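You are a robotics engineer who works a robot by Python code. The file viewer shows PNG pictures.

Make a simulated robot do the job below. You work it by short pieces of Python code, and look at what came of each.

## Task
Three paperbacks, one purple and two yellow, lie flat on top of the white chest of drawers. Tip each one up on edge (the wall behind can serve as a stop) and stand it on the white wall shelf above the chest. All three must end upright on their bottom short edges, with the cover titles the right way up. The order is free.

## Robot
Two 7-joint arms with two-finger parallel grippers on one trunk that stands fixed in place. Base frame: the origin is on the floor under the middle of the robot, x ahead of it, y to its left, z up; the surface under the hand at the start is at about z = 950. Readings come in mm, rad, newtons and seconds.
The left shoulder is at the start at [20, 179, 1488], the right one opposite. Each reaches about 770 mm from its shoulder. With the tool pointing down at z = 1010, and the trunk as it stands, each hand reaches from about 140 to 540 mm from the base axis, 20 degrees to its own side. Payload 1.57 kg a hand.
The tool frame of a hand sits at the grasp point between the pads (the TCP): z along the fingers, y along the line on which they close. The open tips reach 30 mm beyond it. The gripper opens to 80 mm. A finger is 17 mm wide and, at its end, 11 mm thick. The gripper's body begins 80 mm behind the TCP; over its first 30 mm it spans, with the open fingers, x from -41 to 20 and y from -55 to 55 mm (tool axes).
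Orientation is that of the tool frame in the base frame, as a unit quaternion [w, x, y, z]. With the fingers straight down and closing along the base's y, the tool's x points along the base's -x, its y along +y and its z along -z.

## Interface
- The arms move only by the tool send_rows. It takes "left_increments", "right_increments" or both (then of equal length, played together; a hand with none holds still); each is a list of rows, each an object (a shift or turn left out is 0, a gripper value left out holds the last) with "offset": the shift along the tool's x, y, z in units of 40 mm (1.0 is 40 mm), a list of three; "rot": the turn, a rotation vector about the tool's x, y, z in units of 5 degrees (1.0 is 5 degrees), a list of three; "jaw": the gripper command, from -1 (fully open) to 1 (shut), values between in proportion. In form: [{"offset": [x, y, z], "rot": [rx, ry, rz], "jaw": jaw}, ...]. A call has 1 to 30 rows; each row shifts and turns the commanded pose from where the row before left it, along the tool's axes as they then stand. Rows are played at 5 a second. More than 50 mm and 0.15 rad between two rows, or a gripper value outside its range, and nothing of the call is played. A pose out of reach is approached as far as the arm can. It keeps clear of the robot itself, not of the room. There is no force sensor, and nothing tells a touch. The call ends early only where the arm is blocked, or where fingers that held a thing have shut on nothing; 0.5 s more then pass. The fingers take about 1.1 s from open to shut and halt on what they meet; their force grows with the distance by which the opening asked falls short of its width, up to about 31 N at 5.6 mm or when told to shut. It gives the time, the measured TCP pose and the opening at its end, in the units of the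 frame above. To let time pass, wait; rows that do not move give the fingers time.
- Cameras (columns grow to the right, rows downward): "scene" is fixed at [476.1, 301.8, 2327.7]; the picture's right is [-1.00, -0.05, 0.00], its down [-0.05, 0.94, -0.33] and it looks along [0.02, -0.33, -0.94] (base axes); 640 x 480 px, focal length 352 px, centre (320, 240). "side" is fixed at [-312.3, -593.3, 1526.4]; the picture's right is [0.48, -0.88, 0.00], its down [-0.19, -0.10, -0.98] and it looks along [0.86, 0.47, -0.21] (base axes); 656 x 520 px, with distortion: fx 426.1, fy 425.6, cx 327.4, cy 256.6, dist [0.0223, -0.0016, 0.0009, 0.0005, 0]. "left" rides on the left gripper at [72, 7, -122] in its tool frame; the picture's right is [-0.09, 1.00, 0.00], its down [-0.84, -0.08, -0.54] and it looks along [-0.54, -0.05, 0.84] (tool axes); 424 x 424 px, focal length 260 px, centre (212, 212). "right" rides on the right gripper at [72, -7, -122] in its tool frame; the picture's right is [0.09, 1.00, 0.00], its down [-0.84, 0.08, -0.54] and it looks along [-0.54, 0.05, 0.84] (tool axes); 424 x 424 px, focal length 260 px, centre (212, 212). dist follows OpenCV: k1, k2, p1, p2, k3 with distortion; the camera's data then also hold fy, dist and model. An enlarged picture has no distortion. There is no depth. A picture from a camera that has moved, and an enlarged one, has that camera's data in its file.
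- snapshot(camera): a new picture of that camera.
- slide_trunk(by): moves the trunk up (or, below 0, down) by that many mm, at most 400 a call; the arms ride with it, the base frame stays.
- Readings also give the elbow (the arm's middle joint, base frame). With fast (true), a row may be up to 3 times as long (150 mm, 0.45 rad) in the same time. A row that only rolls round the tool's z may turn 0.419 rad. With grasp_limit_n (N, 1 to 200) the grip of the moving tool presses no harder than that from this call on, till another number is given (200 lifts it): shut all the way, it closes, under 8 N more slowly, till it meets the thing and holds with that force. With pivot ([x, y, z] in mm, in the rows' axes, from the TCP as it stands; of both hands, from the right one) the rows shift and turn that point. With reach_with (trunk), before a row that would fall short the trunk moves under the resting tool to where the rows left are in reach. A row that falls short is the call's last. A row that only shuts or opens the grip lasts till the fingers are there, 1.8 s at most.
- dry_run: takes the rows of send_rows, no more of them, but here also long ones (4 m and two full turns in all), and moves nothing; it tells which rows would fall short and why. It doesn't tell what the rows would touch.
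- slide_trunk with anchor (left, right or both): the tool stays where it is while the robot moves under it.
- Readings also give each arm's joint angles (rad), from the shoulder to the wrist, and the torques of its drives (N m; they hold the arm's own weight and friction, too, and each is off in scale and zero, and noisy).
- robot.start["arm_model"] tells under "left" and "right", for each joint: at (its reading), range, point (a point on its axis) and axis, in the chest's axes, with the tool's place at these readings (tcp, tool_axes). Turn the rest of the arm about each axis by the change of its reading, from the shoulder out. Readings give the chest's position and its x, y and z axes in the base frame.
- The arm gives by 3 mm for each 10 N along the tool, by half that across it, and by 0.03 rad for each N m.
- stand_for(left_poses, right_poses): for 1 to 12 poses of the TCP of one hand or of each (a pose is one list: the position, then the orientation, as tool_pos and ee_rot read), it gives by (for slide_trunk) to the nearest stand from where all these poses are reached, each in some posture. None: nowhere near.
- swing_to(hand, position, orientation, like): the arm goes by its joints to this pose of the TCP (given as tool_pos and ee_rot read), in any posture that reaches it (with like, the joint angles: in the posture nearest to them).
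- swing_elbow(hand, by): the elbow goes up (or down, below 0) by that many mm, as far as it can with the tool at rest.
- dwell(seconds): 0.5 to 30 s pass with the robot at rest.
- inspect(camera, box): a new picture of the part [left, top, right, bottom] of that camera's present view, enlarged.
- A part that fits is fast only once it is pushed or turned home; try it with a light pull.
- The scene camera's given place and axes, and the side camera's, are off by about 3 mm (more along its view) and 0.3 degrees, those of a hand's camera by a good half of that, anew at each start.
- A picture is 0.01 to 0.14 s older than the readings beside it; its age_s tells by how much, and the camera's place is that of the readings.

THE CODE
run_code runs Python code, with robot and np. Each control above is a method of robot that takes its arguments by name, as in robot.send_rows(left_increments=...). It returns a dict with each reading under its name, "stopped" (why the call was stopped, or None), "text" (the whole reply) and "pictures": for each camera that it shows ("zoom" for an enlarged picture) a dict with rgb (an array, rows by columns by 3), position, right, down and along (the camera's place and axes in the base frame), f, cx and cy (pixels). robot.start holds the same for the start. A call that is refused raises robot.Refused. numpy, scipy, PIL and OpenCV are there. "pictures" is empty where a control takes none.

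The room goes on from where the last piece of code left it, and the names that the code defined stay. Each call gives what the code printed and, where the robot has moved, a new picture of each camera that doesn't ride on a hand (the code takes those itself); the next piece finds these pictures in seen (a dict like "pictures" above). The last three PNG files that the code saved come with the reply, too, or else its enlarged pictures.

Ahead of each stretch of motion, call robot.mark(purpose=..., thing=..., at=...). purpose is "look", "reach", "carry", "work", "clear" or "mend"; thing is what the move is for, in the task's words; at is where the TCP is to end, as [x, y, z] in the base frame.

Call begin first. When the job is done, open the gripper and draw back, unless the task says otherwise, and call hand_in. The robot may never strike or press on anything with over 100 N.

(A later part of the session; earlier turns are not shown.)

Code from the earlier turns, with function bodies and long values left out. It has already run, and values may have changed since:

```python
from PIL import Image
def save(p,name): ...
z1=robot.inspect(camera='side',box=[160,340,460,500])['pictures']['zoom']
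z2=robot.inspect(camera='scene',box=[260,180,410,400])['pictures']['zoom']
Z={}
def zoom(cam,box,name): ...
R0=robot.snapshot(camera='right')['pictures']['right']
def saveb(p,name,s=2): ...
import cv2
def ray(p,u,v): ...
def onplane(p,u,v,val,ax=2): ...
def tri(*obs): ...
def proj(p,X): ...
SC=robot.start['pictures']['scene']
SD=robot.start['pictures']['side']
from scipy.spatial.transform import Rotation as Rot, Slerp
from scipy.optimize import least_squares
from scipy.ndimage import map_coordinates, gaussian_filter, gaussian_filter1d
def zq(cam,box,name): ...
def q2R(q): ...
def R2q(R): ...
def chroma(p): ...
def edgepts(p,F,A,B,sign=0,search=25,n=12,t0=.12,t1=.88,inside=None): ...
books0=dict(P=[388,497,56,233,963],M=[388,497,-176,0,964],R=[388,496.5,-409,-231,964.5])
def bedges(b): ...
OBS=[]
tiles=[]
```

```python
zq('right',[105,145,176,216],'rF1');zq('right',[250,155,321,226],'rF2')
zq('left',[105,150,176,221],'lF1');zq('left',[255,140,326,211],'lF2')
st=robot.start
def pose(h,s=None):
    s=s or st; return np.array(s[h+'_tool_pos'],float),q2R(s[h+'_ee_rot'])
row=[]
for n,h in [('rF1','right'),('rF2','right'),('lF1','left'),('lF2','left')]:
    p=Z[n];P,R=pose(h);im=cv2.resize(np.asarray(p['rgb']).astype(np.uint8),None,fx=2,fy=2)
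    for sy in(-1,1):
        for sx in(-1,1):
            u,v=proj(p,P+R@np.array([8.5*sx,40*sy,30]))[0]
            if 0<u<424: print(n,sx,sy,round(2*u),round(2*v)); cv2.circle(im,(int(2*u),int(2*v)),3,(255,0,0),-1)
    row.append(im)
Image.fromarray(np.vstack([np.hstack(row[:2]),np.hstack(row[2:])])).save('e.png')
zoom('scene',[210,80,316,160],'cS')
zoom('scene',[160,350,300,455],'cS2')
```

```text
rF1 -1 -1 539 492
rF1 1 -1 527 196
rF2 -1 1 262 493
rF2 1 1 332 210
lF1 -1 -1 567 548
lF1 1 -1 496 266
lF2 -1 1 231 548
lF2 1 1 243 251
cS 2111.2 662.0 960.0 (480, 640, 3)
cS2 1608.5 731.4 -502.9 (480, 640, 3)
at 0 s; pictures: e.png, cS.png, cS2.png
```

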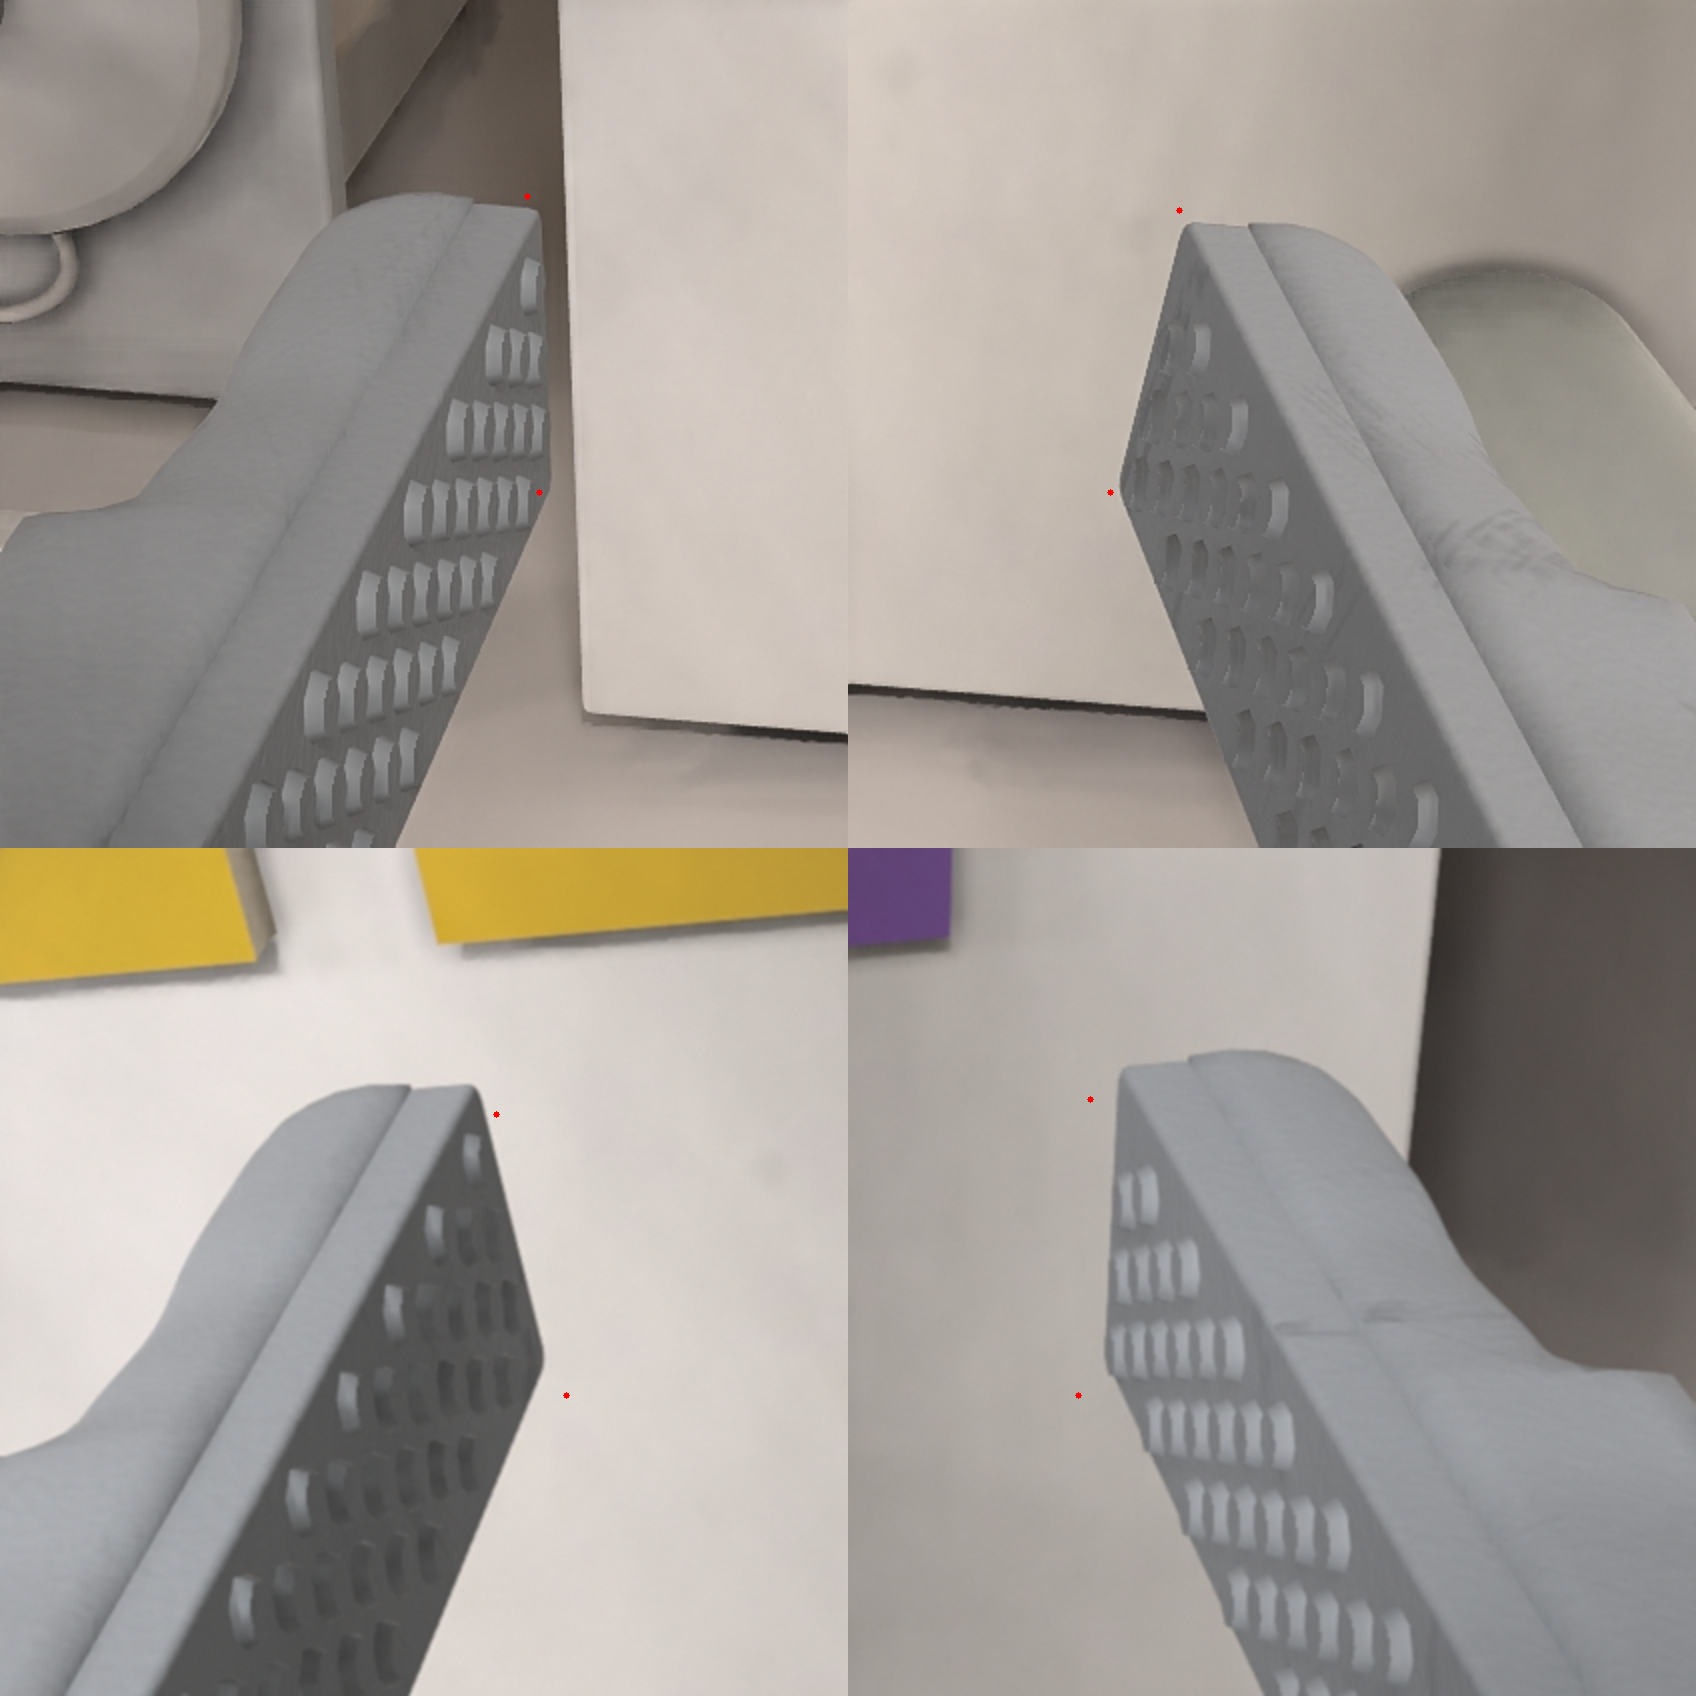

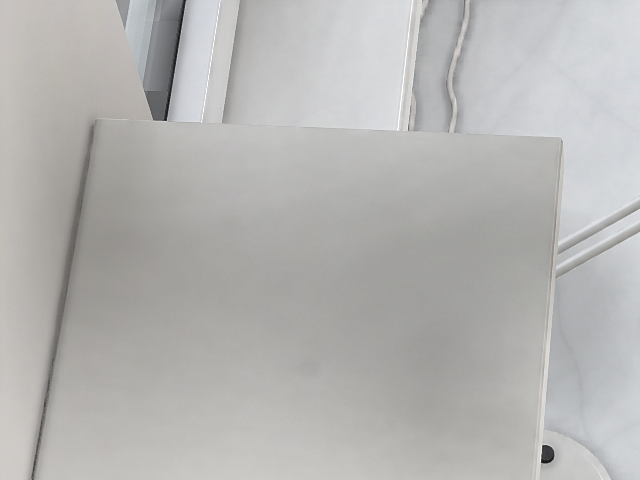

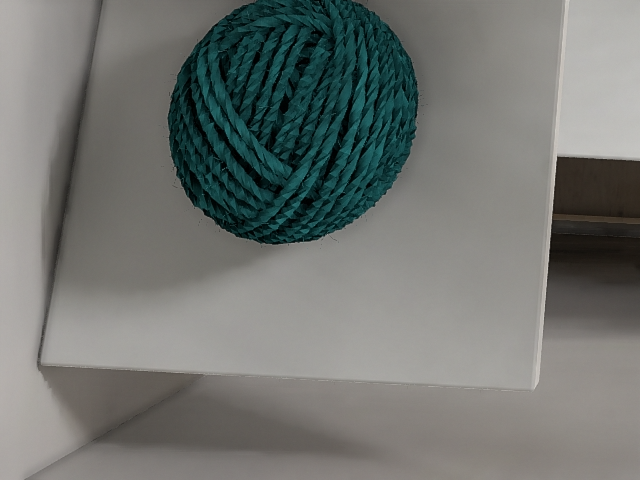

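```python
def corr(p,d):
    B=np.array([p['right'],p['down'],p['along']],float).T
    U,_,Vt=np.linalg.svd(B);B=U@Vt
    q=dict(p);q['position']=np.array(p['position'],float)+B@d[:3]
    B2=B@Rot.from_rotvec(np.radians(d[3:6])).as_matrix()
    q['right'],q['down'],q['along']=B2.T;return q
PAR=dict(z0=940.,cx0=331.,cx1=781.,cy0=-429.,cy1=371.,sx0=565.,sx1=805.,sy0=-449.,sy1=450.,sz=1452.,st=25.,gap=40.)
for k,b in books0.items():
    PAR.update({k+'x1':b[1],k+'y0':b[2],k+'y1':b[3],k+'z':b[4],k+'a':0.})
CAM={c:np.zeros(6) for c in 'scrl'}
PR,RR=pose('right');PL,RL=pose('left')
def fpt(P,R,sx,sy,w): return lambda v:P+R@np.array([8.3*sx,(w/2+v['gap']-40)*sy,30])
PTS=[ # cam, pic, u,v, func, sigma px
('r','rF1',540/2,209/2,fpt(PR,RR,1,-1,79.8),2),('r','rF1',552/2,488/2,fpt(PR,RR,-1,-1,79.8),2),
('r','rF2',(1184-848)/2,222/2,fpt(PR,RR,1,1,79.8),2),('r','rF2',(1118-848)/2,488/2,fpt(PR,RR,-1,1,79.8),2),
('l','lF1',478/2,(1084-848)/2,fpt(PL,RL,1,-1,80),2),('l','lF1',546/2,(1362-848)/2,fpt(PL,RL,-1,-1,80),2),
('l','lF2',(1120-848)/2,(1068-848)/2,fpt(PL,RL,1,1,80),2),('l','lF2',(1105-848)/2,(1362-848)/2,fpt(PL,RL,-1,1,80),2),
('s','sFR',182,467,fpt(PR,RR,1,1,79.8),2),('s','sFR',210,472,fpt(PR,RR,-1,1,79.8),2),('s','sFR',444,454,fpt(PR,RR,1,-1,79.8),2),
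('s','sFL',209,479,fpt(PL,RL,1,1,80),2),('s','sFL',254.5,484,fpt(PL,RL,-1,1,80),2),('s','sFL',393,455,fpt(PL,RL,1,-1,80),2),
('c','cLamp',404,363,fpt(PR,RR,-1,1,79.8+20),4),('c','cLamp',442,365,fpt(PR,RR,1,1,79.8+20),4),
('s','sS2',401,150,lambda v:[v['sx0'],v['sy0'],v['sz']],1.5),('s','sS2',483.5,117,lambda v:[v['sx1'],v['sy0'],v['sz']],1.5),
('s','sS2',398,203,lambda v:[v['sx0'],v['sy0'],v['sz']-v['st']],1.5),
('c','cS',562,137,lambda v:[v['sx0'],v['sy0'],v['sz']],1.5),('c','cS',95,118,lambda v:[v['sx1'],v['sy0'],v['sz']],1.5),
('c','cS2',534,390,lambda v:[v['sx0'],v['sy1'],v['sz']],1.5),('c','cS2',39,366,lambda v:[v['sx1'],v['sy1'],v['sz']],1.5),
('s','sB',377,235,lambda v:[v['cx1'],v['cy0'],v['z0']],2),('r','rF1',583/2,712/2,lambda v:[v['cx1'],v['cy0'],v['z0']],1.5),
('s','sB2',291,198,lambda v:[v['cx1'],v['cy1'],v['z0']],2),('r','rB2',216,198.5,lambda v:[v['cx1'],v['cy1'],v['z0']],1.5),
('c','cR',502,113,lambda v:[v['cx0'],v['cy0'],v['z0']],2),('s','z1',576,484,lambda v:[v['cx0'],v['cy0'],v['z0']],1.5),
('c','z2',371,453.5,lambda v:[v['cx0'],v['cy1'],v['z0']],1.2),
('s','sP',542,281,lambda v:bk(v,'P',0,0,v['z0']),1.5),('s','sM',591,275.5,lambda v:bk(v,'M',0,0,v['z0']),1.5),('s','sR',622.5,282,lambda v:bk(v,'R',0,0,v['z0']),1.5),
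]
Z['z1']=z1;Z['z2']=z2
def bk(v,k,dx,end,z):
    c=np.array([v[k+'x1']-55,(v[k+'y0']+v[k+'y1'])/2]);a=np.radians(v[k+'a'])
    r=np.array([v[k+'x1']+dx,v[k+'y%d'%end]])-c
    return np.r_[c+np.array([[np.cos(a),-np.sin(a)],[np.sin(a),np.cos(a)]])@r,z]
def solve(verbose=True):
    keys=list(PAR)
    def res(x,det=False):
        v=dict(zip(keys,x));cam={c:x[len(keys)+6*i:len(keys)+6*i+6] for i,c in enumerate('scrl')}
        r=[];cache={};D=[]
        def pic(c,n):
            if n not in cache: cache[n]=corr(Z[n],cam[c])
            return cache[n]
        for c in 'scrl':
            s=np.array([3,3,5,.3,.3,.3])*(1 if c in 'sc' else .55); r+=list(cam[c]/s)
        r.append((v['gap']-40)/.5)
        for c,n,u,w,f,s in PTS:
            e=(proj(pic(c,n),np.array(f(v),float))[0]-[u,w]);r+=list(e/s);D.append((n,e))
        for c,n,k,e,pts in OBS:
            z=v[k+'z']
            A,B=dict(fore=((0,0),(0,1)),top=((-108,0),(0,0)),bot=((-108,1),(0,1)))[e]
            a,b=proj(pic(c,n),np.array([bk(v,k,*A,z),bk(v,k,*B,z)]));d=(b-a)/np.linalg.norm(b-a)
            ee=(pts-a)@np.array([-d[1],d[0]]);r+=list(ee/2.0);D.append((n+e,np.median(ee)))
        return D if det else np.array(r)
    x0=np.r_[[PAR[k] for k in keys],np.concatenate([CAM[c] for c in 'scrl'])]
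    s=least_squares(res,x0,loss='soft_l1');sd=np.sqrt(np.diag(np.linalg.inv(s.jac.T@s.jac)))
    for i,k in enumerate(keys): PAR[k]=s.x[i]
    for i,c in enumerate('scrl'): CAM[c]=s.x[len(keys)+6*i:len(keys)+6*i+6]
    print({k:'%.1f±%.1f'%(PAR[k],sd[i]) for i,k in enumerate(keys)});print({c:list(np.round(CAM[c],2)) for c in CAM})
    if verbose: print([(n,np.round(e,1).tolist()) for n,e in res(s.x,True)])
solve()
```

```text
{'z0': '953.2±1.7', 'cx0': '328.9±1.6', 'cx1': '775.5±2.3', 'cy0': '-429.9±1.1', 'cy1': '364.3±2.0', 'sx0': '558.6±1.2', 'sx1': '795.5±1.6', 'sy0': '-449.2±0.8', 'sy1': '445.4±1.7', 'sz': '1461.3±0.8', 'st': '21.6±0.8', 'gap': '40.7±0.2', 'Px1': '494.5±1.4', 'Py0': '49.7±0.9', 'Py1': '226.9±1.2', 'Pz': '974.9±1.5', 'Pa': '-0.1±0.2', 'Mx1': '494.5±1.4', 'My0': '-179.2±0.7', 'My1': '-1.9±0.8', 'Mz': '975.2±1.5', 'Ma': '0.0±0.2', 'Rx1': '494.1±1.4', 'Ry0': '-408.2±0.8', 'Ry1': '-231.0±0.7', 'Rz': '975.6±1.6', 'Ra': '-0.0±0.2'}
{'s': [np.float64(-0.7), np.float64(-2.93), np.float64(1.66), np.float64(0.26), np.float64(-0.01), np.float64(-0.06)], 'c': [np.float64(1.65), np.float64(0.66), np.float64(3.76), np.float64(0.36), np.float64(0.19), np.float64(0.03)], 'r': [np.float64(0.07), np.float64(-0.31), np.float64(-3.21), np.float64(-0.17), np.float64(-0.19), np.float64(-0.03)], 'l': [np.float64(-0.39), np.float64(1.69), np.float64(2.04), np.float64(0.09), np.float64(0.08), np.float64(-0.09)]}
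[('rF1', [0.1, -1.1]), ('rF1', [-0.4, 1.0]), ('rF2', [0.4, -1.1]), ('rF2', [-0.1, 1.1]), ('lF1', [-0.1, -0.1]), ('lF1', [0.8, 1.2]), ('lF2', [-0.6, -0.5]), ('lF2', [-0.1, -0.1]), ('sFR', [0.0, -1.1]), ('sFR', [0.5, -2.0]), ('sFR', [-0.3, 0.2]), ('sFL', [0.1, -0.8]), ('sFL', [-0.4, 1.6]), ('sFL', [0.2, 2.0]), ('cLamp', [1.7, 2.0]), ('cLamp', [-0.0, 1.6]), ('sS2', [0.4, 0.2]), ('sS2', [0.1, -0.0]), ('sS2', [-0.6, -0.0]), ('cS', [-0.5, -0.1]), ('cS', [0.1, -0.1]), ('cS2', [0.4, 1.3]), ('cS2', [-0.0, -1.2]), ('sB', [-0.1, 0.7]), ('rF1', [0.2, 0.2]), ('sB2', [-1.2, -0.7]), ('rB2', [-0.6, 0.3]), ('cR', [0.3, -0.5]), ('z1', [0.1, -0.4]), ('z2', [0.2, -0.4]), ('sP', [0.8, -0.9]), ('sM', [0.5, 1.4]), ('sR', [0.2, -0.1]), ('sPfore', -0.0), ('sPtop', 0.2), ('sPbot', -0.1), ('cPfore', 0.0), ('cPtop', 0.0), ('cPbot', -0.2), ('rPfore', 0.1), ('rPtop', -0.1), ('rPbot', -0.0), ('lPfore', 0.1), ('lPtop', -0.0), ('lPbot', 0.3), ('sMfore', 0.1), ('sMtop', 0.1), ('sMbot', -0.0), ('cMfore', -0.1), ('cMtop', 0.1), ('cMbot', 0.1), ('rMfore', -0.1), ('rMtop', 0.0), ('rMbot', 0.1), ('lMfore', -0.0), ('lMtop', -0.1), ('lMbot', -0.1), ('sRfore', 0.0), ('sRtop', -0.0), ('sRbot', 0.0), ('cRfore', 0.1), ('cRtop', 0.0), ('cRbot', -0.1), ('rRfore', 0.0), ('rRtop', 0.1), ('rRbot', 0.0), ('lRfore', 0.0), ('lRtop', -0.0), ('lRbot', 0.1)]
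at 0 s; pictures: none, as the robot has not moved
```

```python
AM=robot.start['arm_model']
def fk(h,q,zc):
    m=AM[h];R=np.eye(3);t=np.array([0,0,zc],float);pts=[];ax=[]
    for i in range(7):
        a=np.array(m['axis'][i]);a=a/np.linalg.norm(a);p=np.array(m['point'][i])
        pts.append(R@p+t);ax.append(R@a)
        Ri=Rot.from_rotvec(a*(q[i]-m['at'][i])).as_matrix()
        t=R@(p-Ri@p)+t;R=R@Ri
    return R@np.array(m['tcp'])+t,R@np.array(m['tool_axes']).T,np.array(pts),np.array(ax)
def jac(h,q,zc):
    P,R,pts,ax=fk(h,q,zc);return np.vstack([np.cross(ax,P-pts).T,ax.T])
def ik(h,P,R,zc,q0,w=0.3):
    lo,hi=np.array(AM[h]['range']).T
    def r(q):
        p,Rq,_,_=fk(h,q,zc);return np.r_[p-P,200*Rot.from_matrix(Rq@R.T).as_rotvec(),w*(q-q0)]
    def J(q):
        j=jac(h,q,zc);return np.vstack([j[:3],200*j[3:],w*np.eye(7)])
    s=least_squares(r,np.clip(q0,lo+.02,hi-.02),jac=J,bounds=(lo+.01,hi-.01),max_nfev=60)
    return s.x,np.linalg.norm(s.fun[:6])
RD=np.diag([-1.,1,-1])
def E(ax,deg): return Rot.from_euler(ax,deg,degrees=True).as_matrix()
def ori(pitch,lean=0,yaw=0,roll=0): return E('z',yaw)@E('x',lean)@E('y',-pitch)@RD@E('z',roll)
print(np.round(ori(55,45)*100))
rng=np.random.default_rng(0)
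def sols(h,P,R,zc,n=25):
    lo,hi=np.array(AM[h]['range']).T;out=[]
    for i in range(n):
        q,e=ik(h,np.array(P,float),R,zc,rng.uniform(lo,hi),w=.05)
        if e<1: out.append(q)
    out.sort(key=lambda q:fk(h,q,zc)[2][3][2])
    for q in out[::max(1,len(out)//8)]: print('   ',[round(float(a),2) for a in q],'elbow',fk(h,q,zc)[2][3])
for nm,h,P,R in [('stopR','left',[420,-218,975],ori(58,0,-8)),('stopP','left',[420,238,975],ori(58)),
   ('pushR','right',[430,-413,1000],ori(25,45)),('graspR','right',[428,-242,1080],ori(60)),('graspP','right',[428,216,1080],ori(60)),('shelf','right',[640,-200,1590],ori(60))]:
    print(nm);sols(h,P,R,1380)
    kw={h+'_poses':[list(map(float,P))+R2q(R)]}
    print(robot.stand_for(**kw)['text'])
zoom('scene',[350,20,470,150],'cH')
```

```text
[[-57.   0.  82.]
 [ 58.  71.  41.]
 [-58.  71. -41.]]
stopR
    [0.38, -0.39, -1.13, 0.95, 2.35, 1.03, -1.79] elbow [ 128.4   44.5 1144.1]
    [0.39, -0.39, -1.14, 0.95, -0.79, -1.03, 1.35] elbow [ 128.6   44.4 1144.1]
    [0.39, -0.39, -1.14, 0.95, -0.79, -1.03, 1.35] elbow [ 129.1   44.7 1144.2]
    [0.43, -0.37, -1.21, 0.95, -0.72, -1.06, 1.39] elbow [ 138.2   48.2 1146.6]
    [0.67, -0.34, -1.61, 0.95, 2.79, 1.19, -1.51] elbow [ 184.9   56.4 1171.9]
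    [0.68, -0.34, -1.61, 0.95, -0.34, -1.19, 1.63] elbow [ 185.4   56.3 1172.4]
    [0.77, -0.35, -1.77, 0.95, -0.2, -1.22, 1.73] elbow [ 200.7   53.9 1187. ]
    [0.91, -0.39, -1.99, 0.95, 0.02, -1.23, 1.88] elbow [ 217.7   45.2 1211.1]
by: -300.0
stopP
    [-0.08, -0.39, 0.58, 1.9, -2.68, 0.85, 2.22] elbow [  21.6   82.4 1103.9]
    [-0.08, -0.39, 0.58, 1.9, -2.68, 0.85, 2.22] elbow [  21.6   82.4 1103.9]
    [-0.22, 0.58, -0.29, 1.9, -0.16, -0.62, 0.77] elbow [  -6.8  333.1 1132.7]
    [-0.2, 0.62, -0.33, 1.9, -0.19, -0.62, 0.84] elbow [  -2.6  341.2 1137.5]
    [-0.11, 0.78, -0.52, 1.9, -0.31, -0.67, 1.14] elbow [  20.6  373.8 1161.5]
    [-0.05, 0.84, -0.62, 1.9, 2.79, 0.69, -1.89] elbow [  32.   385.  1172.4]
    [0.11, 0.95, -0.87, 1.9, -0.41, -0.75, 1.48] elbow [  58.3  403.3 1196. ]
    [0.29, 1.02, -1.12, 1.9, -0.45, -0.81, 1.65] elbow [  82.3  413.3 1216.1]
    [0.39, 1.04, -1.24, 1.9, -0.46, -0.83, 1.72] elbow [  93.3  416.2 1224.9]
    [0.46, 1.05, -1.34, 1.9, -0.46, -0.85, 1.77] elbow [ 101.4  417.7 1231.4]
    [0.85, 1.05, -1.83, 1.9, -0.48, -0.95, 2.0] elbow [ 142.8  417.3 1262.6]
    [0.87, 1.04, -1.85, 1.9, -0.48, -0.95, 2.01] elbow [ 145.1  417.  1264.2]
    [0.99, 1.02, -2.0, 1.9, -0.48, -0.98, 2.09] elbow [ 158.7  413.9 1273.9]
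by: -100.0
pushR
    [0.6, 0.54, 0.75, 0.68, 0.76, -1.72, -0.68] elbow [ 171.9 -345.2 1193. ]
    [0.52, 0.62, 0.48, 0.68, 1.08, -1.63, -0.61] elbow [ 156.3 -359.8 1194.5]
    [0.47, 0.79, -0.0, 0.68, 1.59, -1.45, -0.57] elbow [ 138.  -386.3 1210.4]
    [0.48, 0.84, -0.14, 0.68, 1.72, -1.4, -0.57] elbow [ 135.5 -392.8 1216.8]
    [0.53, 0.94, -0.51, 0.68, 2.05, -1.29, -0.61] elbow [ 133.8 -406.3 1234.8]
    [0.73, 1.04, -1.12, 0.68, 2.53, -1.17, -0.72] elbow [ 141.4 -418.  1262.2]
    [0.81, 1.06, -1.33, 0.68, -0.46, 1.14, 2.37] elbow [ 145.7 -419.8 1270.7]
    [1.27, 0.56, 2.48, 0.68, 1.79, 1.54, 1.87] elbow [ 239.3 -349.8 1288.1]
    [1.28, 0.97, -2.51, 0.68, -2.69, -1.15, -1.08] elbow [ 184.4 -409.7 1306.1]
by: -300.0
graspR
    [-0.0, -0.39, 0.53, 2.2, -2.84, 1.15, 2.42] elbow [  43.8  -81.3 1105.3]
    [-0.0, -0.39, 0.53, 2.2, -2.84, 1.15, 2.42] elbow [  43.8  -81.3 1105.3]
    [-0.21, 0.52, -0.06, 2.2, 0.12, -0.91, 0.44] elbow [  -5.3 -321.2 1125.4]
    [-0.18, 0.72, -0.2, 2.2, 0.04, -0.89, 0.72] elbow [   8.  -366.3 1155.4]
    [0.16, 1.12, -0.75, 2.2, -0.14, -0.91, 1.33] elbow [  63.6 -433.1 1241.3]
    [0.58, 1.23, -1.25, 2.2, -0.2, -0.95, 1.58] elbow [  94.9 -444.2 1281.2]
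    [1.24, 1.21, -2.01, 2.2, -0.26, -1.0, 1.87] elbow [ 135.5 -442.9 1327.8]
    [1.49, 1.15, -2.31, 2.2, -0.28, -1.04, 2.0] elbow [ 156.5 -436.3 1350. ]
    [1.62, 1.09, -2.48, 2.2, 2.85, 1.06, -1.04] elbow [ 171.8 -428.9 1365.5]
    [1.62, 1.09, -2.48, 2.2, 2.85, 1.06, -1.04] elbow [ 171.8 -428.9 1365.5]
by: 0.0
graspP
    [0.59, -0.39, -1.27, 1.19, -0.56, -1.45, 1.32] elbow [ 171.   -43.1 1169.6]
    [0.59, -0.39, -1.27, 1.19, -0.56, -1.45, 1.32] elbow [ 171.   -43.1 1169.6]
    [0.6, -0.39, -1.29, 1.19, -0.54, -1.45, 1.33] elbow [ 174.   -44.  1171.1]
    [0.62, -0.38, -1.3, 1.19, -0.52, -1.46, 1.34] elbow [ 176.2  -44.7 1172.4]
    [0.65, -0.38, -1.34, 1.19, -0.47, -1.48, 1.38] elbow [ 183.5  -46.7 1176.7]
    [0.68, -0.37, -1.37, 1.19, 2.71, 1.49, -1.74] elbow [ 189.1  -48.2 1180.4]
    [0.72, -0.36, -1.41, 1.19, -0.38, -1.51, 1.44] elbow [ 195.7  -49.5 1185.3]
    [0.76, -0.36, -1.46, 1.19, 2.81, 1.52, -1.67] elbow [ 202.7  -50.7 1191. ]
    [0.94, -0.36, -1.66, 1.19, -0.08, -1.56, 1.65] elbow [ 230.4  -51.2 1222. ]
    [1.09, -0.38, -1.83, 1.19, 0.14, -1.55, 1.81] elbow [ 247.3  -45.4 1253.4]
by: -300.0
shelf
    [1.82, 0.05, -0.02, 0.77, 0.05, -1.55, -0.02] elbow [ 294.7 -193.2 1479.9]
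    [1.85, -0.09, 0.35, 0.78, 2.83, 1.53, 2.97] elbow [ 292.7 -161.7 1484.5]
    [1.99, 0.35, -0.98, 0.78, -2.21, 1.37, -2.83] elbow [ 270.7 -257.7 1508.9]
    [1.99, 0.35, -0.98, 0.77, 0.93, -1.37, 0.31] elbow [ 270.7 -257.4 1508.9]
    [1.99, 0.35, -0.98, 0.77, 0.93, -1.37, 0.31] elbow [ 270.6 -257.6 1509.1]
    [2.0, 0.36, -1.01, 0.78, -2.19, 1.37, -2.83] elbow [ 269.6 -258.8 1510.3]
    [2.07, 0.39, -1.22, 0.78, -2.01, 1.3, -2.78] elbow [ 260.8 -265.4 1522.1]
    [2.27, 0.4, -1.77, 0.78, -1.56, 1.1, -2.74] elbow [ 237.6 -268.2 1554.2]
    [2.42, 0.34, -2.22, 0.77, 1.99, -0.94, 0.36] elbow [ 220.  -255.1 1579.6]
    [2.45, 0.31, -2.34, 0.77, 2.11, -0.9, 0.34] elbow [ 216.  -249.5 1585.5]
    [2.5, -0.17, 2.56, 0.78, 0.8, 0.84, 2.79] elbow [ 211.8 -144.7 1598.3]
    [2.5, -0.17, 2.56, 0.78, 0.8, 0.84, 2.79] elbow [ 211.8 -144.7 1598.3]
    [2.5, -0.17, 2.56, 0.78, 0.8, 0.84, 2.79] elbow [ 211.8 -144.7 1598.3]
by: 0.0
cH 1299.2 -12.3 812.3 (480, 640, 3)
at 0 s; pictures: scene, side, cH.png
```

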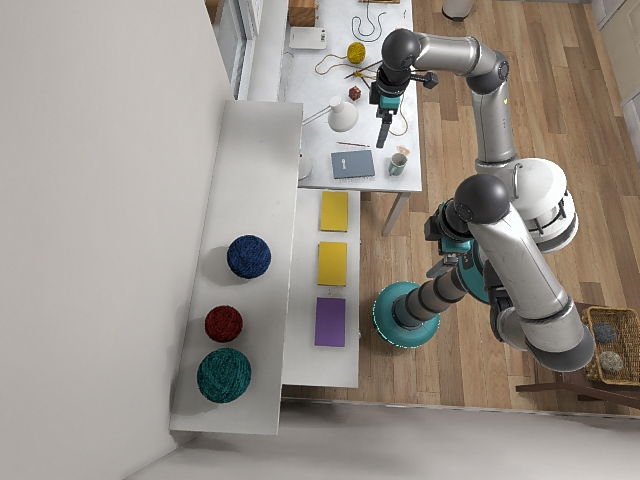

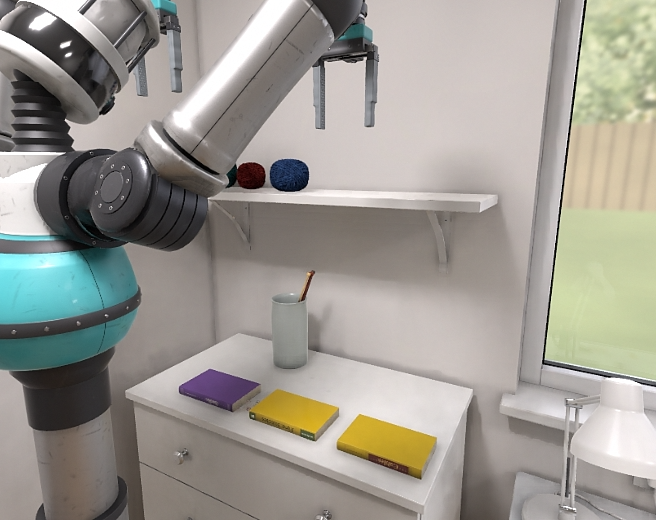

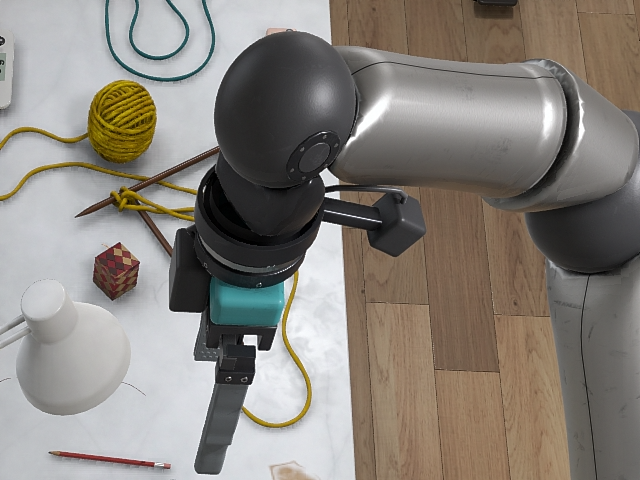

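```python
def stop_ori(pitch=58,yaw=-20,up=True):
    d=E('z',yaw)@np.array([np.sin(np.radians(pitch)),0,-np.cos(np.radians(pitch))])
    x=np.cross([0,1,0],d);x/=np.linalg.norm(x)   # points down/back
    if up:x=-x
    return np.c_[x,np.cross(d,x),d]
RS=stop_ori();print(np.round(RS*100))
SPT=np.array([-8.5,11,30.])   # lower outer corner on the book's side (camera on top)
WO=44.;CPT=np.array([8.5,-WO/2,30.])
def tcp_for(pt,R,loc): return np.array(pt,float)-R@loc
z0=952
KP=[('stopR','left',tcp_for([440,-231,z0+5],RS,SPT),RS),('stopM','left',tcp_for([440,-2,z0+5],RS,SPT),RS),('stopP','left',tcp_for([440,227,z0+5],RS,SPT),RS),
('pushR0','right',tcp_for([440,-408,z0+13],ori(45,45),CPT),ori(45,45)),('pushR1','right',tcp_for([440,-240,z0+178],ori(45,8),CPT),ori(45,8)),
('graspR','right',[428,-242,z0+135],ori(45)),('pushP1','right',tcp_for([440,140,z0+178],ori(45,8),CPT),ori(45,8)),('graspP','right',[428,140,z0+135],ori(45))]
for nm,h,P,R in KP:
    print(nm,np.array(P),robot.stand_for(**{h+'_poses':[list(map(float,P))+R2q(R)]})['text'])
    for zs in (1250,1300,1350):
        q,e=ik(h,np.array(P,float),R,zs,np.array([.6,.2,-.9,1.5,0,-1.2,-1.6 if h=='left' else .8]))
        print('   ',zs,[round(float(a),2) for a in q],round(e,1),fk(h,q,zs)[2][3],fk(h,q,zs)[2][5])
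for y in(-300,-220,-140):
  for zs in (1450,1487,1510):
    q,e=ik('right',np.array([635,y,1461+135+15.]),ori(45),zs,np.array([1.6,.2,-.5,1,0,-1.2,.3]));print(y,zs,[round(float(a),2) for a in q],round(e,1))
  print(robot.stand_for(right_poses=[[635,y,1611]+R2q(ori(45))])['text'],robot.stand_for(right_poses=[[635,y,1605]+R2q(ori(55))])['text'])
```

```text
[[ 55. -24.  80.]
 [ -0. -96. -29.]
 [ 83.  16. -53.]]
stopR [ 423.5 -211.8  978.2] by: -200.0
    1250 [0.73, -0.14, -1.34, 1.57, -0.2, -1.36, -1.84] 0.0 [ 215.   112.1 1042.5] [ 256.1 -150.9 1089.5]
    1300 [0.64, -0.14, -1.35, 1.45, -0.3, -1.22, -1.8] 0.0 [ 194.3  111.9 1074.9] [ 256.1 -150.9 1089.5]
    1350 [0.58, -0.15, -1.37, 1.29, -0.4, -1.08, -1.71] 0.0 [ 179.6  107.  1115.7] [ 256.1 -150.9 1089.5]
stopM [423.5  17.2 978.2] by: -100.0
    1250 [0.56, 0.62, -1.11, 2.21, -0.03, -1.21, -1.95] 0.0 [ 164.   328.  1043.4] [ 256.1   78.1 1089.5]
    1300 [0.48, 0.61, -1.16, 2.08, -0.15, -1.07, -1.9] 0.0 [ 147.7  325.6 1081.3] [ 256.1   78.1 1089.5]
    1350 [0.42, 0.58, -1.18, 1.93, -0.27, -0.93, -1.82] 0.0 [ 134.6  317.7 1119.2] [ 256.1   78.1 1089.5]
stopP [423.5 246.2 978.2] by: -100.0
    1250 [0.21, 1.38, -0.73, 2.17, 0.21, -0.44, -1.88] 0.0 [  55.3  461.9 1183.4] [ 256.1  307.1 1089.5]
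    1300 [0.28, 1.3, -0.93, 2.04, -0.07, -0.39, -1.68] 0.0 [  63.6  454.  1209.7] [ 256.1  307.1 1089.5]
    1350 [0.18, 1.17, -0.88, 1.89, -0.24, -0.32, -1.63] 0.0 [  61.5  439.3 1222.7] [ 256.1  307.1 1089.5]
pushR0 [ 424.8 -411.7  999.8] by: -300.0
    1250 [0.09, 0.65, 0.61, 1.5, 1.43, -1.44, -0.09] 0.0 [  63.7 -367.4 1030.3] [ 276.3 -516.7 1104.8]
    1300 [0.02, 0.68, 0.5, 1.39, 1.54, -1.28, -0.23] 0.0 [  48.5 -372.9 1082.6] [ 276.3 -516.7 1104.8]
    1350 [0.06, 0.62, 0.48, 1.23, 1.51, -1.26, -0.39] 0.0 [  58.1 -358.1 1121.6] [ 276.3 -516.7 1104.8]
pushR1 [ 424.8 -222.  1160. ] by: 0.0
    1250 [0.65, 0.77, -0.13, 2.35, 0.87, -1.85, 0.75] 0.0 [ 170.9 -379.4 1099.1] [ 276.3 -242.6 1307.1]
    1300 [0.45, 0.8, -0.13, 2.37, 0.77, -1.69, 0.74] 0.0 [ 134.2 -386.  1127.4] [ 276.3 -242.6 1307.1]
    1350 [0.28, 0.85, -0.18, 2.36, 0.67, -1.49, 0.76] 0.0 [ 100.5 -394.7 1169.2] [ 276.3 -242.6 1307.1]
graspR [ 428 -242 1087] by: 0.0
    1250 [0.41, 0.91, -0.23, 2.36, 0.69, -1.61, 0.72] 0.0 [ 118.5 -405.2 1092.4] [ 279.5 -241.9 1235.5]
    1300 [0.26, 0.92, -0.27, 2.33, 0.56, -1.44, 0.73] 0.0 [  92.5 -407.1 1131.4] [ 279.5 -241.9 1235.5]
    1350 [0.15, 0.91, -0.33, 2.26, 0.44, -1.29, 0.75] 0.0 [  73.3 -404.4 1170.9] [ 279.5 -241.9 1235.5]
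pushP1 [ 424.8  158.  1160. ] by: 0.0
    1250 [1.19, -0.23, -1.05, 1.71, 0.31, -1.99, 1.31] 0.0 [ 283.5  -89.2 1160. ] [ 276.3  137.4 1307. ]
    1300 [1.11, -0.17, -1.16, 1.73, 0.28, -1.91, 1.37] 0.0 [ 278.4 -103.9 1185.3] [ 276.3  137.4 1307. ]
    1350 [0.98, -0.15, -1.2, 1.72, 0.17, -1.82, 1.36] 0.0 [ 261.7 -110.4 1200.2] [ 276.3  137.4 1307. ]
graspP [ 428  140 1087] by: -100.0
    1250 [1.05, -0.17, -1.17, 1.7, 0.19, -1.96, 1.24] 0.0 [ 270.1 -103.4 1118.4] [ 279.5  140.1 1235.4]
    1300 [0.97, -0.13, -1.25, 1.68, 0.14, -1.86, 1.3] 0.0 [ 260.6 -114.5 1146.6] [ 279.5  140.1 1235.4]
    1350 [0.91, -0.1, -1.34, 1.62, 0.1, -1.75, 1.35] 0.0 [ 250.4 -122.6 1178.7] [ 279.5  140.1 1235.4]
-300 1450 [2.07, 0.27, -0.63, 0.2, 0.68, -1.43, -0.15] 6.9
-300 1487 [1.83, 0.3, -0.27, 0.57, 0.39, -1.59, -0.11] 0.0
-300 1510 [1.71, 0.33, -0.25, 0.74, 0.4, -1.64, -0.08] 0.0
by: None by: 0.0
-220 1450 [1.99, 0.12, -0.27, 0.35, 0.3, -1.55, -0.02] 0.0
-220 1487 [1.75, 0.19, -0.29, 0.75, 0.35, -1.68, 0.06] 0.0
-220 1510 [1.66, 0.21, -0.3, 0.88, 0.37, -1.71, 0.09] 0.0
by: None by: 0.0
-140 1450 [1.99, -0.02, -0.32, 0.36, 0.29, -1.55, 0.12] 0.0
-140 1487 [1.77, 0.07, -0.41, 0.75, 0.38, -1.68, 0.22] 0.0
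-140 1510 [1.68, 0.1, -0.42, 0.88, 0.39, -1.7, 0.25] 0.0
by: None by: 0.0
at 0 s; pictures: scene, side
```

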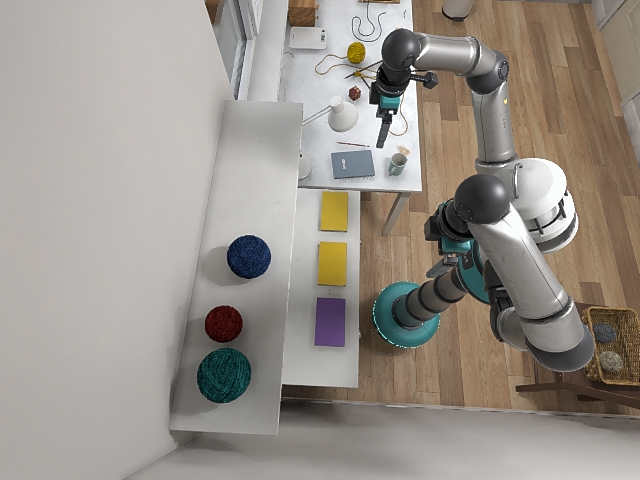

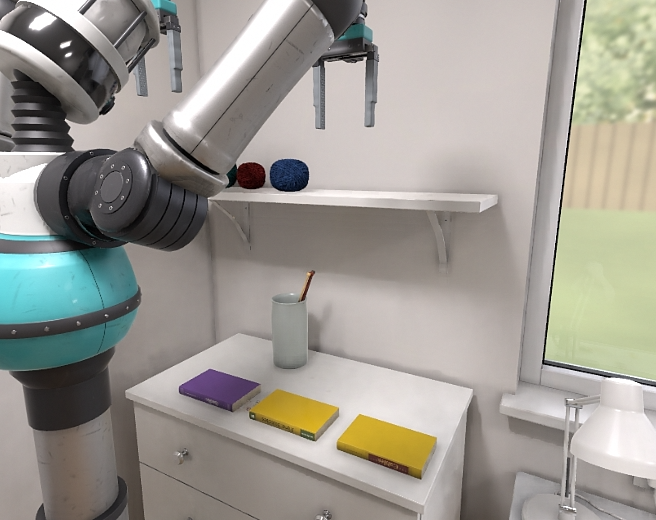

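```python
ZS=1320
RP0=ori(45,45)
hR=tcp_for([440,-408-14,z0+13+70],RP0,CPT);hL=tcp_for([440,-231+12,z0+14+85],RS,SPT)
qR,e=ik('right',hR,RP0,ZS,np.array([.3,.8,.1,1.5,1.5,-1.3,0]));print(qR.round(2).tolist(),e,fk('right',qR,ZS)[2][[3,5]])
qL,e=ik('left',hL,RS,ZS,np.array([.8,-.1,-1.4,1.5,-.2,-1.3,-1.7]));print(qL.round(2).tolist(),e,fk('left',qL,ZS)[2][[3,5]])
for h,q1 in(('right',qR),('left',qL)):
    q0=np.array(st[h+'_joint angles'])
    for s in np.linspace(0,1,11):
        P,R,pts,_=fk(h,q0+(q1-q0)*s,ZS);print(h,round(s,1),P,pts[5],pts[3],np.round(R[:,2]*100))
def mkrows(P0,R0,poses,jaws=None):
    rows=[];P=np.array(P0,float);R=R0
    for i,(p,r) in enumerate(poses):
        row=dict(offset=[float(a) for a in R.T@(np.array(p)-P)/40],rot=[float(a) for a in np.degrees(Rot.from_matrix(R.T@r).as_rotvec())/5])
        if jaws is not None and jaws[i] is not None: row['jaw']=float(jaws[i])
        rows.append(row);P=np.array(p,float);R=r
    return rows
print(robot.dry_run(right_increments=mkrows(PR,RR,[(hR+[0,0,167],RP0)]))['text'])
print(robot.dry_run(left_increments=mkrows(PL,RL,[(hL+[0,0,167],RS)]))['text'])
```

```text
[0.02, 0.79, 0.51, 1.44, 1.6, -1.31, -0.12] 0.00031284278615912827 [[  47.7 -395.4 1124.8]
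 [ 276.3 -530.7 1174.8]]
[0.83, -0.09, -1.38, 1.67, -0.1, -1.43, -1.79] 0.000168944346938909 [[ 236.3  125.4 1130.6]
 [ 256.1 -138.9 1183.5]]
right 0.0 [ 351.9 -257.4 1452.4] [ 351.7 -257.3 1662.4] [ 126.9 -341.9 1538.4] [   0.   -0. -100.]
right 0.1 [ 358.2 -310.5 1440. ] [ 337.1 -330.9 1647.9] [ 108.5 -380.8 1512.7] [ 10.  10. -99.]
right 0.2 [ 361.9 -360.3 1418.8] [ 320.4 -398.1 1621.2] [  90.4 -413.8 1480. ] [ 20.  18. -96.]
right 0.3 [ 364.  -404.5 1389.1] [ 303.2 -456.9 1583.1] [  73.8 -439.9 1441.4] [ 29.  25. -92.]
right 0.4 [ 365.7 -441.1 1351.5] [ 287.3 -505.5 1535.4] [  59.4 -458.4 1398. ] [ 37.  31. -88.]
right 0.5 [ 368.5 -468.1 1307.6] [ 274.1 -542.4 1479.9] [  48.1 -468.8 1351.3] [ 45.  35. -82.]
right 0.6 [ 373.2 -484.1 1259.2] [ 264.7 -566.5 1419. ] [  40.3 -470.6 1302.8] [ 52.  39. -76.]
right 0.7 [ 380.8 -488.1 1208.5] [ 260.  -577.4 1355.3] [  36.5 -463.8 1254.3] [ 58.  43. -70.]
right 0.8 [ 391.9 -479.6 1158.3] [ 260.4 -574.7 1291.5] [  36.6 -448.7 1207.3] [ 63.  45. -63.]
right 0.9 [ 406.6 -458.6 1111.1] [ 266.  -558.9 1230.5] [  40.5 -425.7 1163.7] [ 67.  48. -57.]
right 1.0 [ 424.8 -425.7 1069.8] [ 276.3 -530.7 1174.8] [  47.7 -395.4 1124.8] [ 71.  50. -50.]
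left 0.0 [ 265.5   79.7 1519.1] [ 265.6   79.8 1729.1] [ 105.4  248.3 1591.1] [  -0.   -0. -100.]
left 0.1 [ 320.4   -4.6 1463.7] [ 325.3   45.8 1667.6] [ 158.6  235.6 1571.4] [ -2. -24. -97.]
left 0.2 [ 352.9  -88.7 1415.2] [ 368.4   13.8 1597.8] [ 206.9  223.  1540.8] [ -7. -49. -87.]
left 0.3 [ 371.  -165.2 1378.9] [ 394.3  -15.7 1524.5] [ 248.   210.3 1500.6] [-11. -71. -69.]
left 0.4 [ 384.5 -227.6 1354.5] [ 403.6  -42.7 1452.1] [ 280.1  197.8 1452.6] [ -9. -88. -46.]
left 0.5 [ 401.2 -271.  1335.7] [ 398.1  -66.8 1384.4] [ 301.7  185.4 1398.8] [  1. -97. -23.]
left 0.6 [ 423.8 -293.  1312.6] [ 380.6  -87.8 1324.4] [ 311.7  173.  1341.7] [ 21. -98.  -6.]
left 0.7 [ 447.8 -293.6 1275.8] [ 354.3 -105.6 1274.1] [ 309.7  160.9 1283.8] [ 45. -90.   1.]
left 0.8 [ 463.3 -275.4 1220.3] [ 322.7 -120.1 1234.2] [ 296.   148.9 1227.8] [ 67. -74.  -7.]
left 0.9 [ 458.2 -242.5 1148.9] [ 289.  -131.2 1204.4] [ 271.1  137.  1175.9] [ 81. -53. -26.]
left 1.0 [ 423.5 -199.8 1072.2] [ 256.1 -138.9 1183.5] [ 236.3  125.4 1130.6] [ 80. -29. -53.]
every row is in reach
every row is in reach
at 0 s; pictures: scene, side
```

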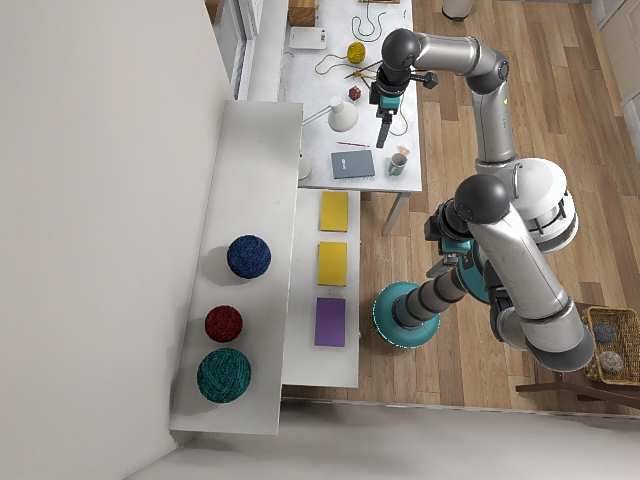

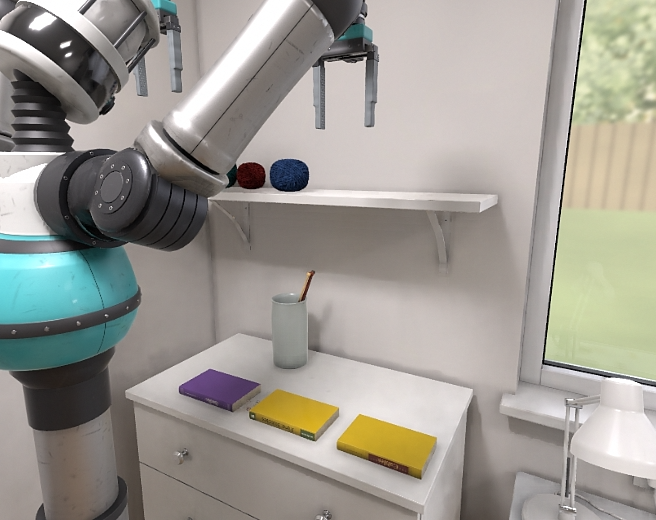

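```python
def fl(a): return [float(x) for x in a]
def show(r):
    global st; st=r
    print('stopped:',r['stopped'],'t',r['clock'],'chest',r['chest position'])
    for h in('left','right'):
        print(' ',h,r[h+'_tool_pos'],'w',r[h+'_width'],'q',r[h+'_joint angles'],'elb',r[h+'_elbow'],'tau',r[h+'_joint torques'])
robot.mark(purpose='reach',thing='right yellow paperback',at=fl(hR))
r=robot.slide_trunk(by=-167);show(r)
r=robot.swing_to(hand='right',position=fl(hR),orientation=R2q(RP0),like=fl(qR));show(r)
robot.mark(purpose='reach',thing='right yellow paperback (left fingers as the stop)',at=fl(hL))
r=robot.swing_to(hand='left',position=fl(hL),orientation=R2q(RS),like=fl(qL));show(r)
def snaps(tag):
    ims=[]
    for h in('left','right'):
        p=robot.snapshot(camera=h)['pictures'][h];Z[h[0]+tag]=p
        ims.append(cv2.resize(np.asarray(p['rgb']).astype(np.uint8),None,fx=2,fy=2,interpolation=cv2.INTER_CUBIC))
    Image.fromarray(np.hstack(ims)).save('hands.png')
snaps('H1')
```

```text
stopped: None t 2.6 chest [-0.5, 0.5, 1319.6]
  left [265.6, 79.0, 1519.6] w 80.0 q [2.885, 0.321, -2.08, 1.244, -0.422, 2.012, -2.283] elb [104.2, 245.7, 1590.7] tau [5.02, 0.34, 1.66, -3.69, -0.06, 0.13, -0.07]
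  right [351.5, -257.0, 1453.5] w 79.8 q [-0.377, 2.478, 0.859, 1.278, 2.349, -1.976, 0.442] elb [128.2, -344.9, 1539.5] tau [12.47, 3.28, 5.09, -2.09, 0.01, -0.05, -0.07]
stopped: None t 6.3 chest [-0.4, 0.6, 1319.3]
  left [265.8, 79.3, 1519.6] w 80.0 q [2.885, 0.319, -2.08, 1.243, -0.422, 2.014, -2.285] elb [104.6, 247.2, 1592.0] tau [4.96, 0.08, 1.47, -3.35, -0.01, 0.0, -0.03]
  right [425.6, -424.2, 1069.5] w 79.8 q [0.014, 0.787, 0.511, 1.445, 1.595, -1.307, -0.117] elb [47.3, -394.6, 1124.2] tau [7.77, 8.1, 5.87, 2.94, 0.66, 0.14, -0.01]
stopped: None t 11.1 chest [-0.4, 0.5, 1320.0]
  left [423.7, -198.8, 1072.2] w 80.0 q [0.845, -0.086, -1.386, 1.665, -0.091, -1.435, -1.777] elb [240.8, 127.0, 1135.4] tau [8.72, -5.23, 3.57, 3.05, -0.67, 0.23, -0.08]
  right [425.3, -424.5, 1069.4] w 79.8 q [0.014, 0.787, 0.511, 1.443, 1.595, -1.307, -0.119] elb [47.3, -396.3, 1125.7] tau [8.51, 8.26, 5.72, 2.67, 0.59, 0.2, -0.04]
at 11 s; pictures: scene, side, hands.png
```

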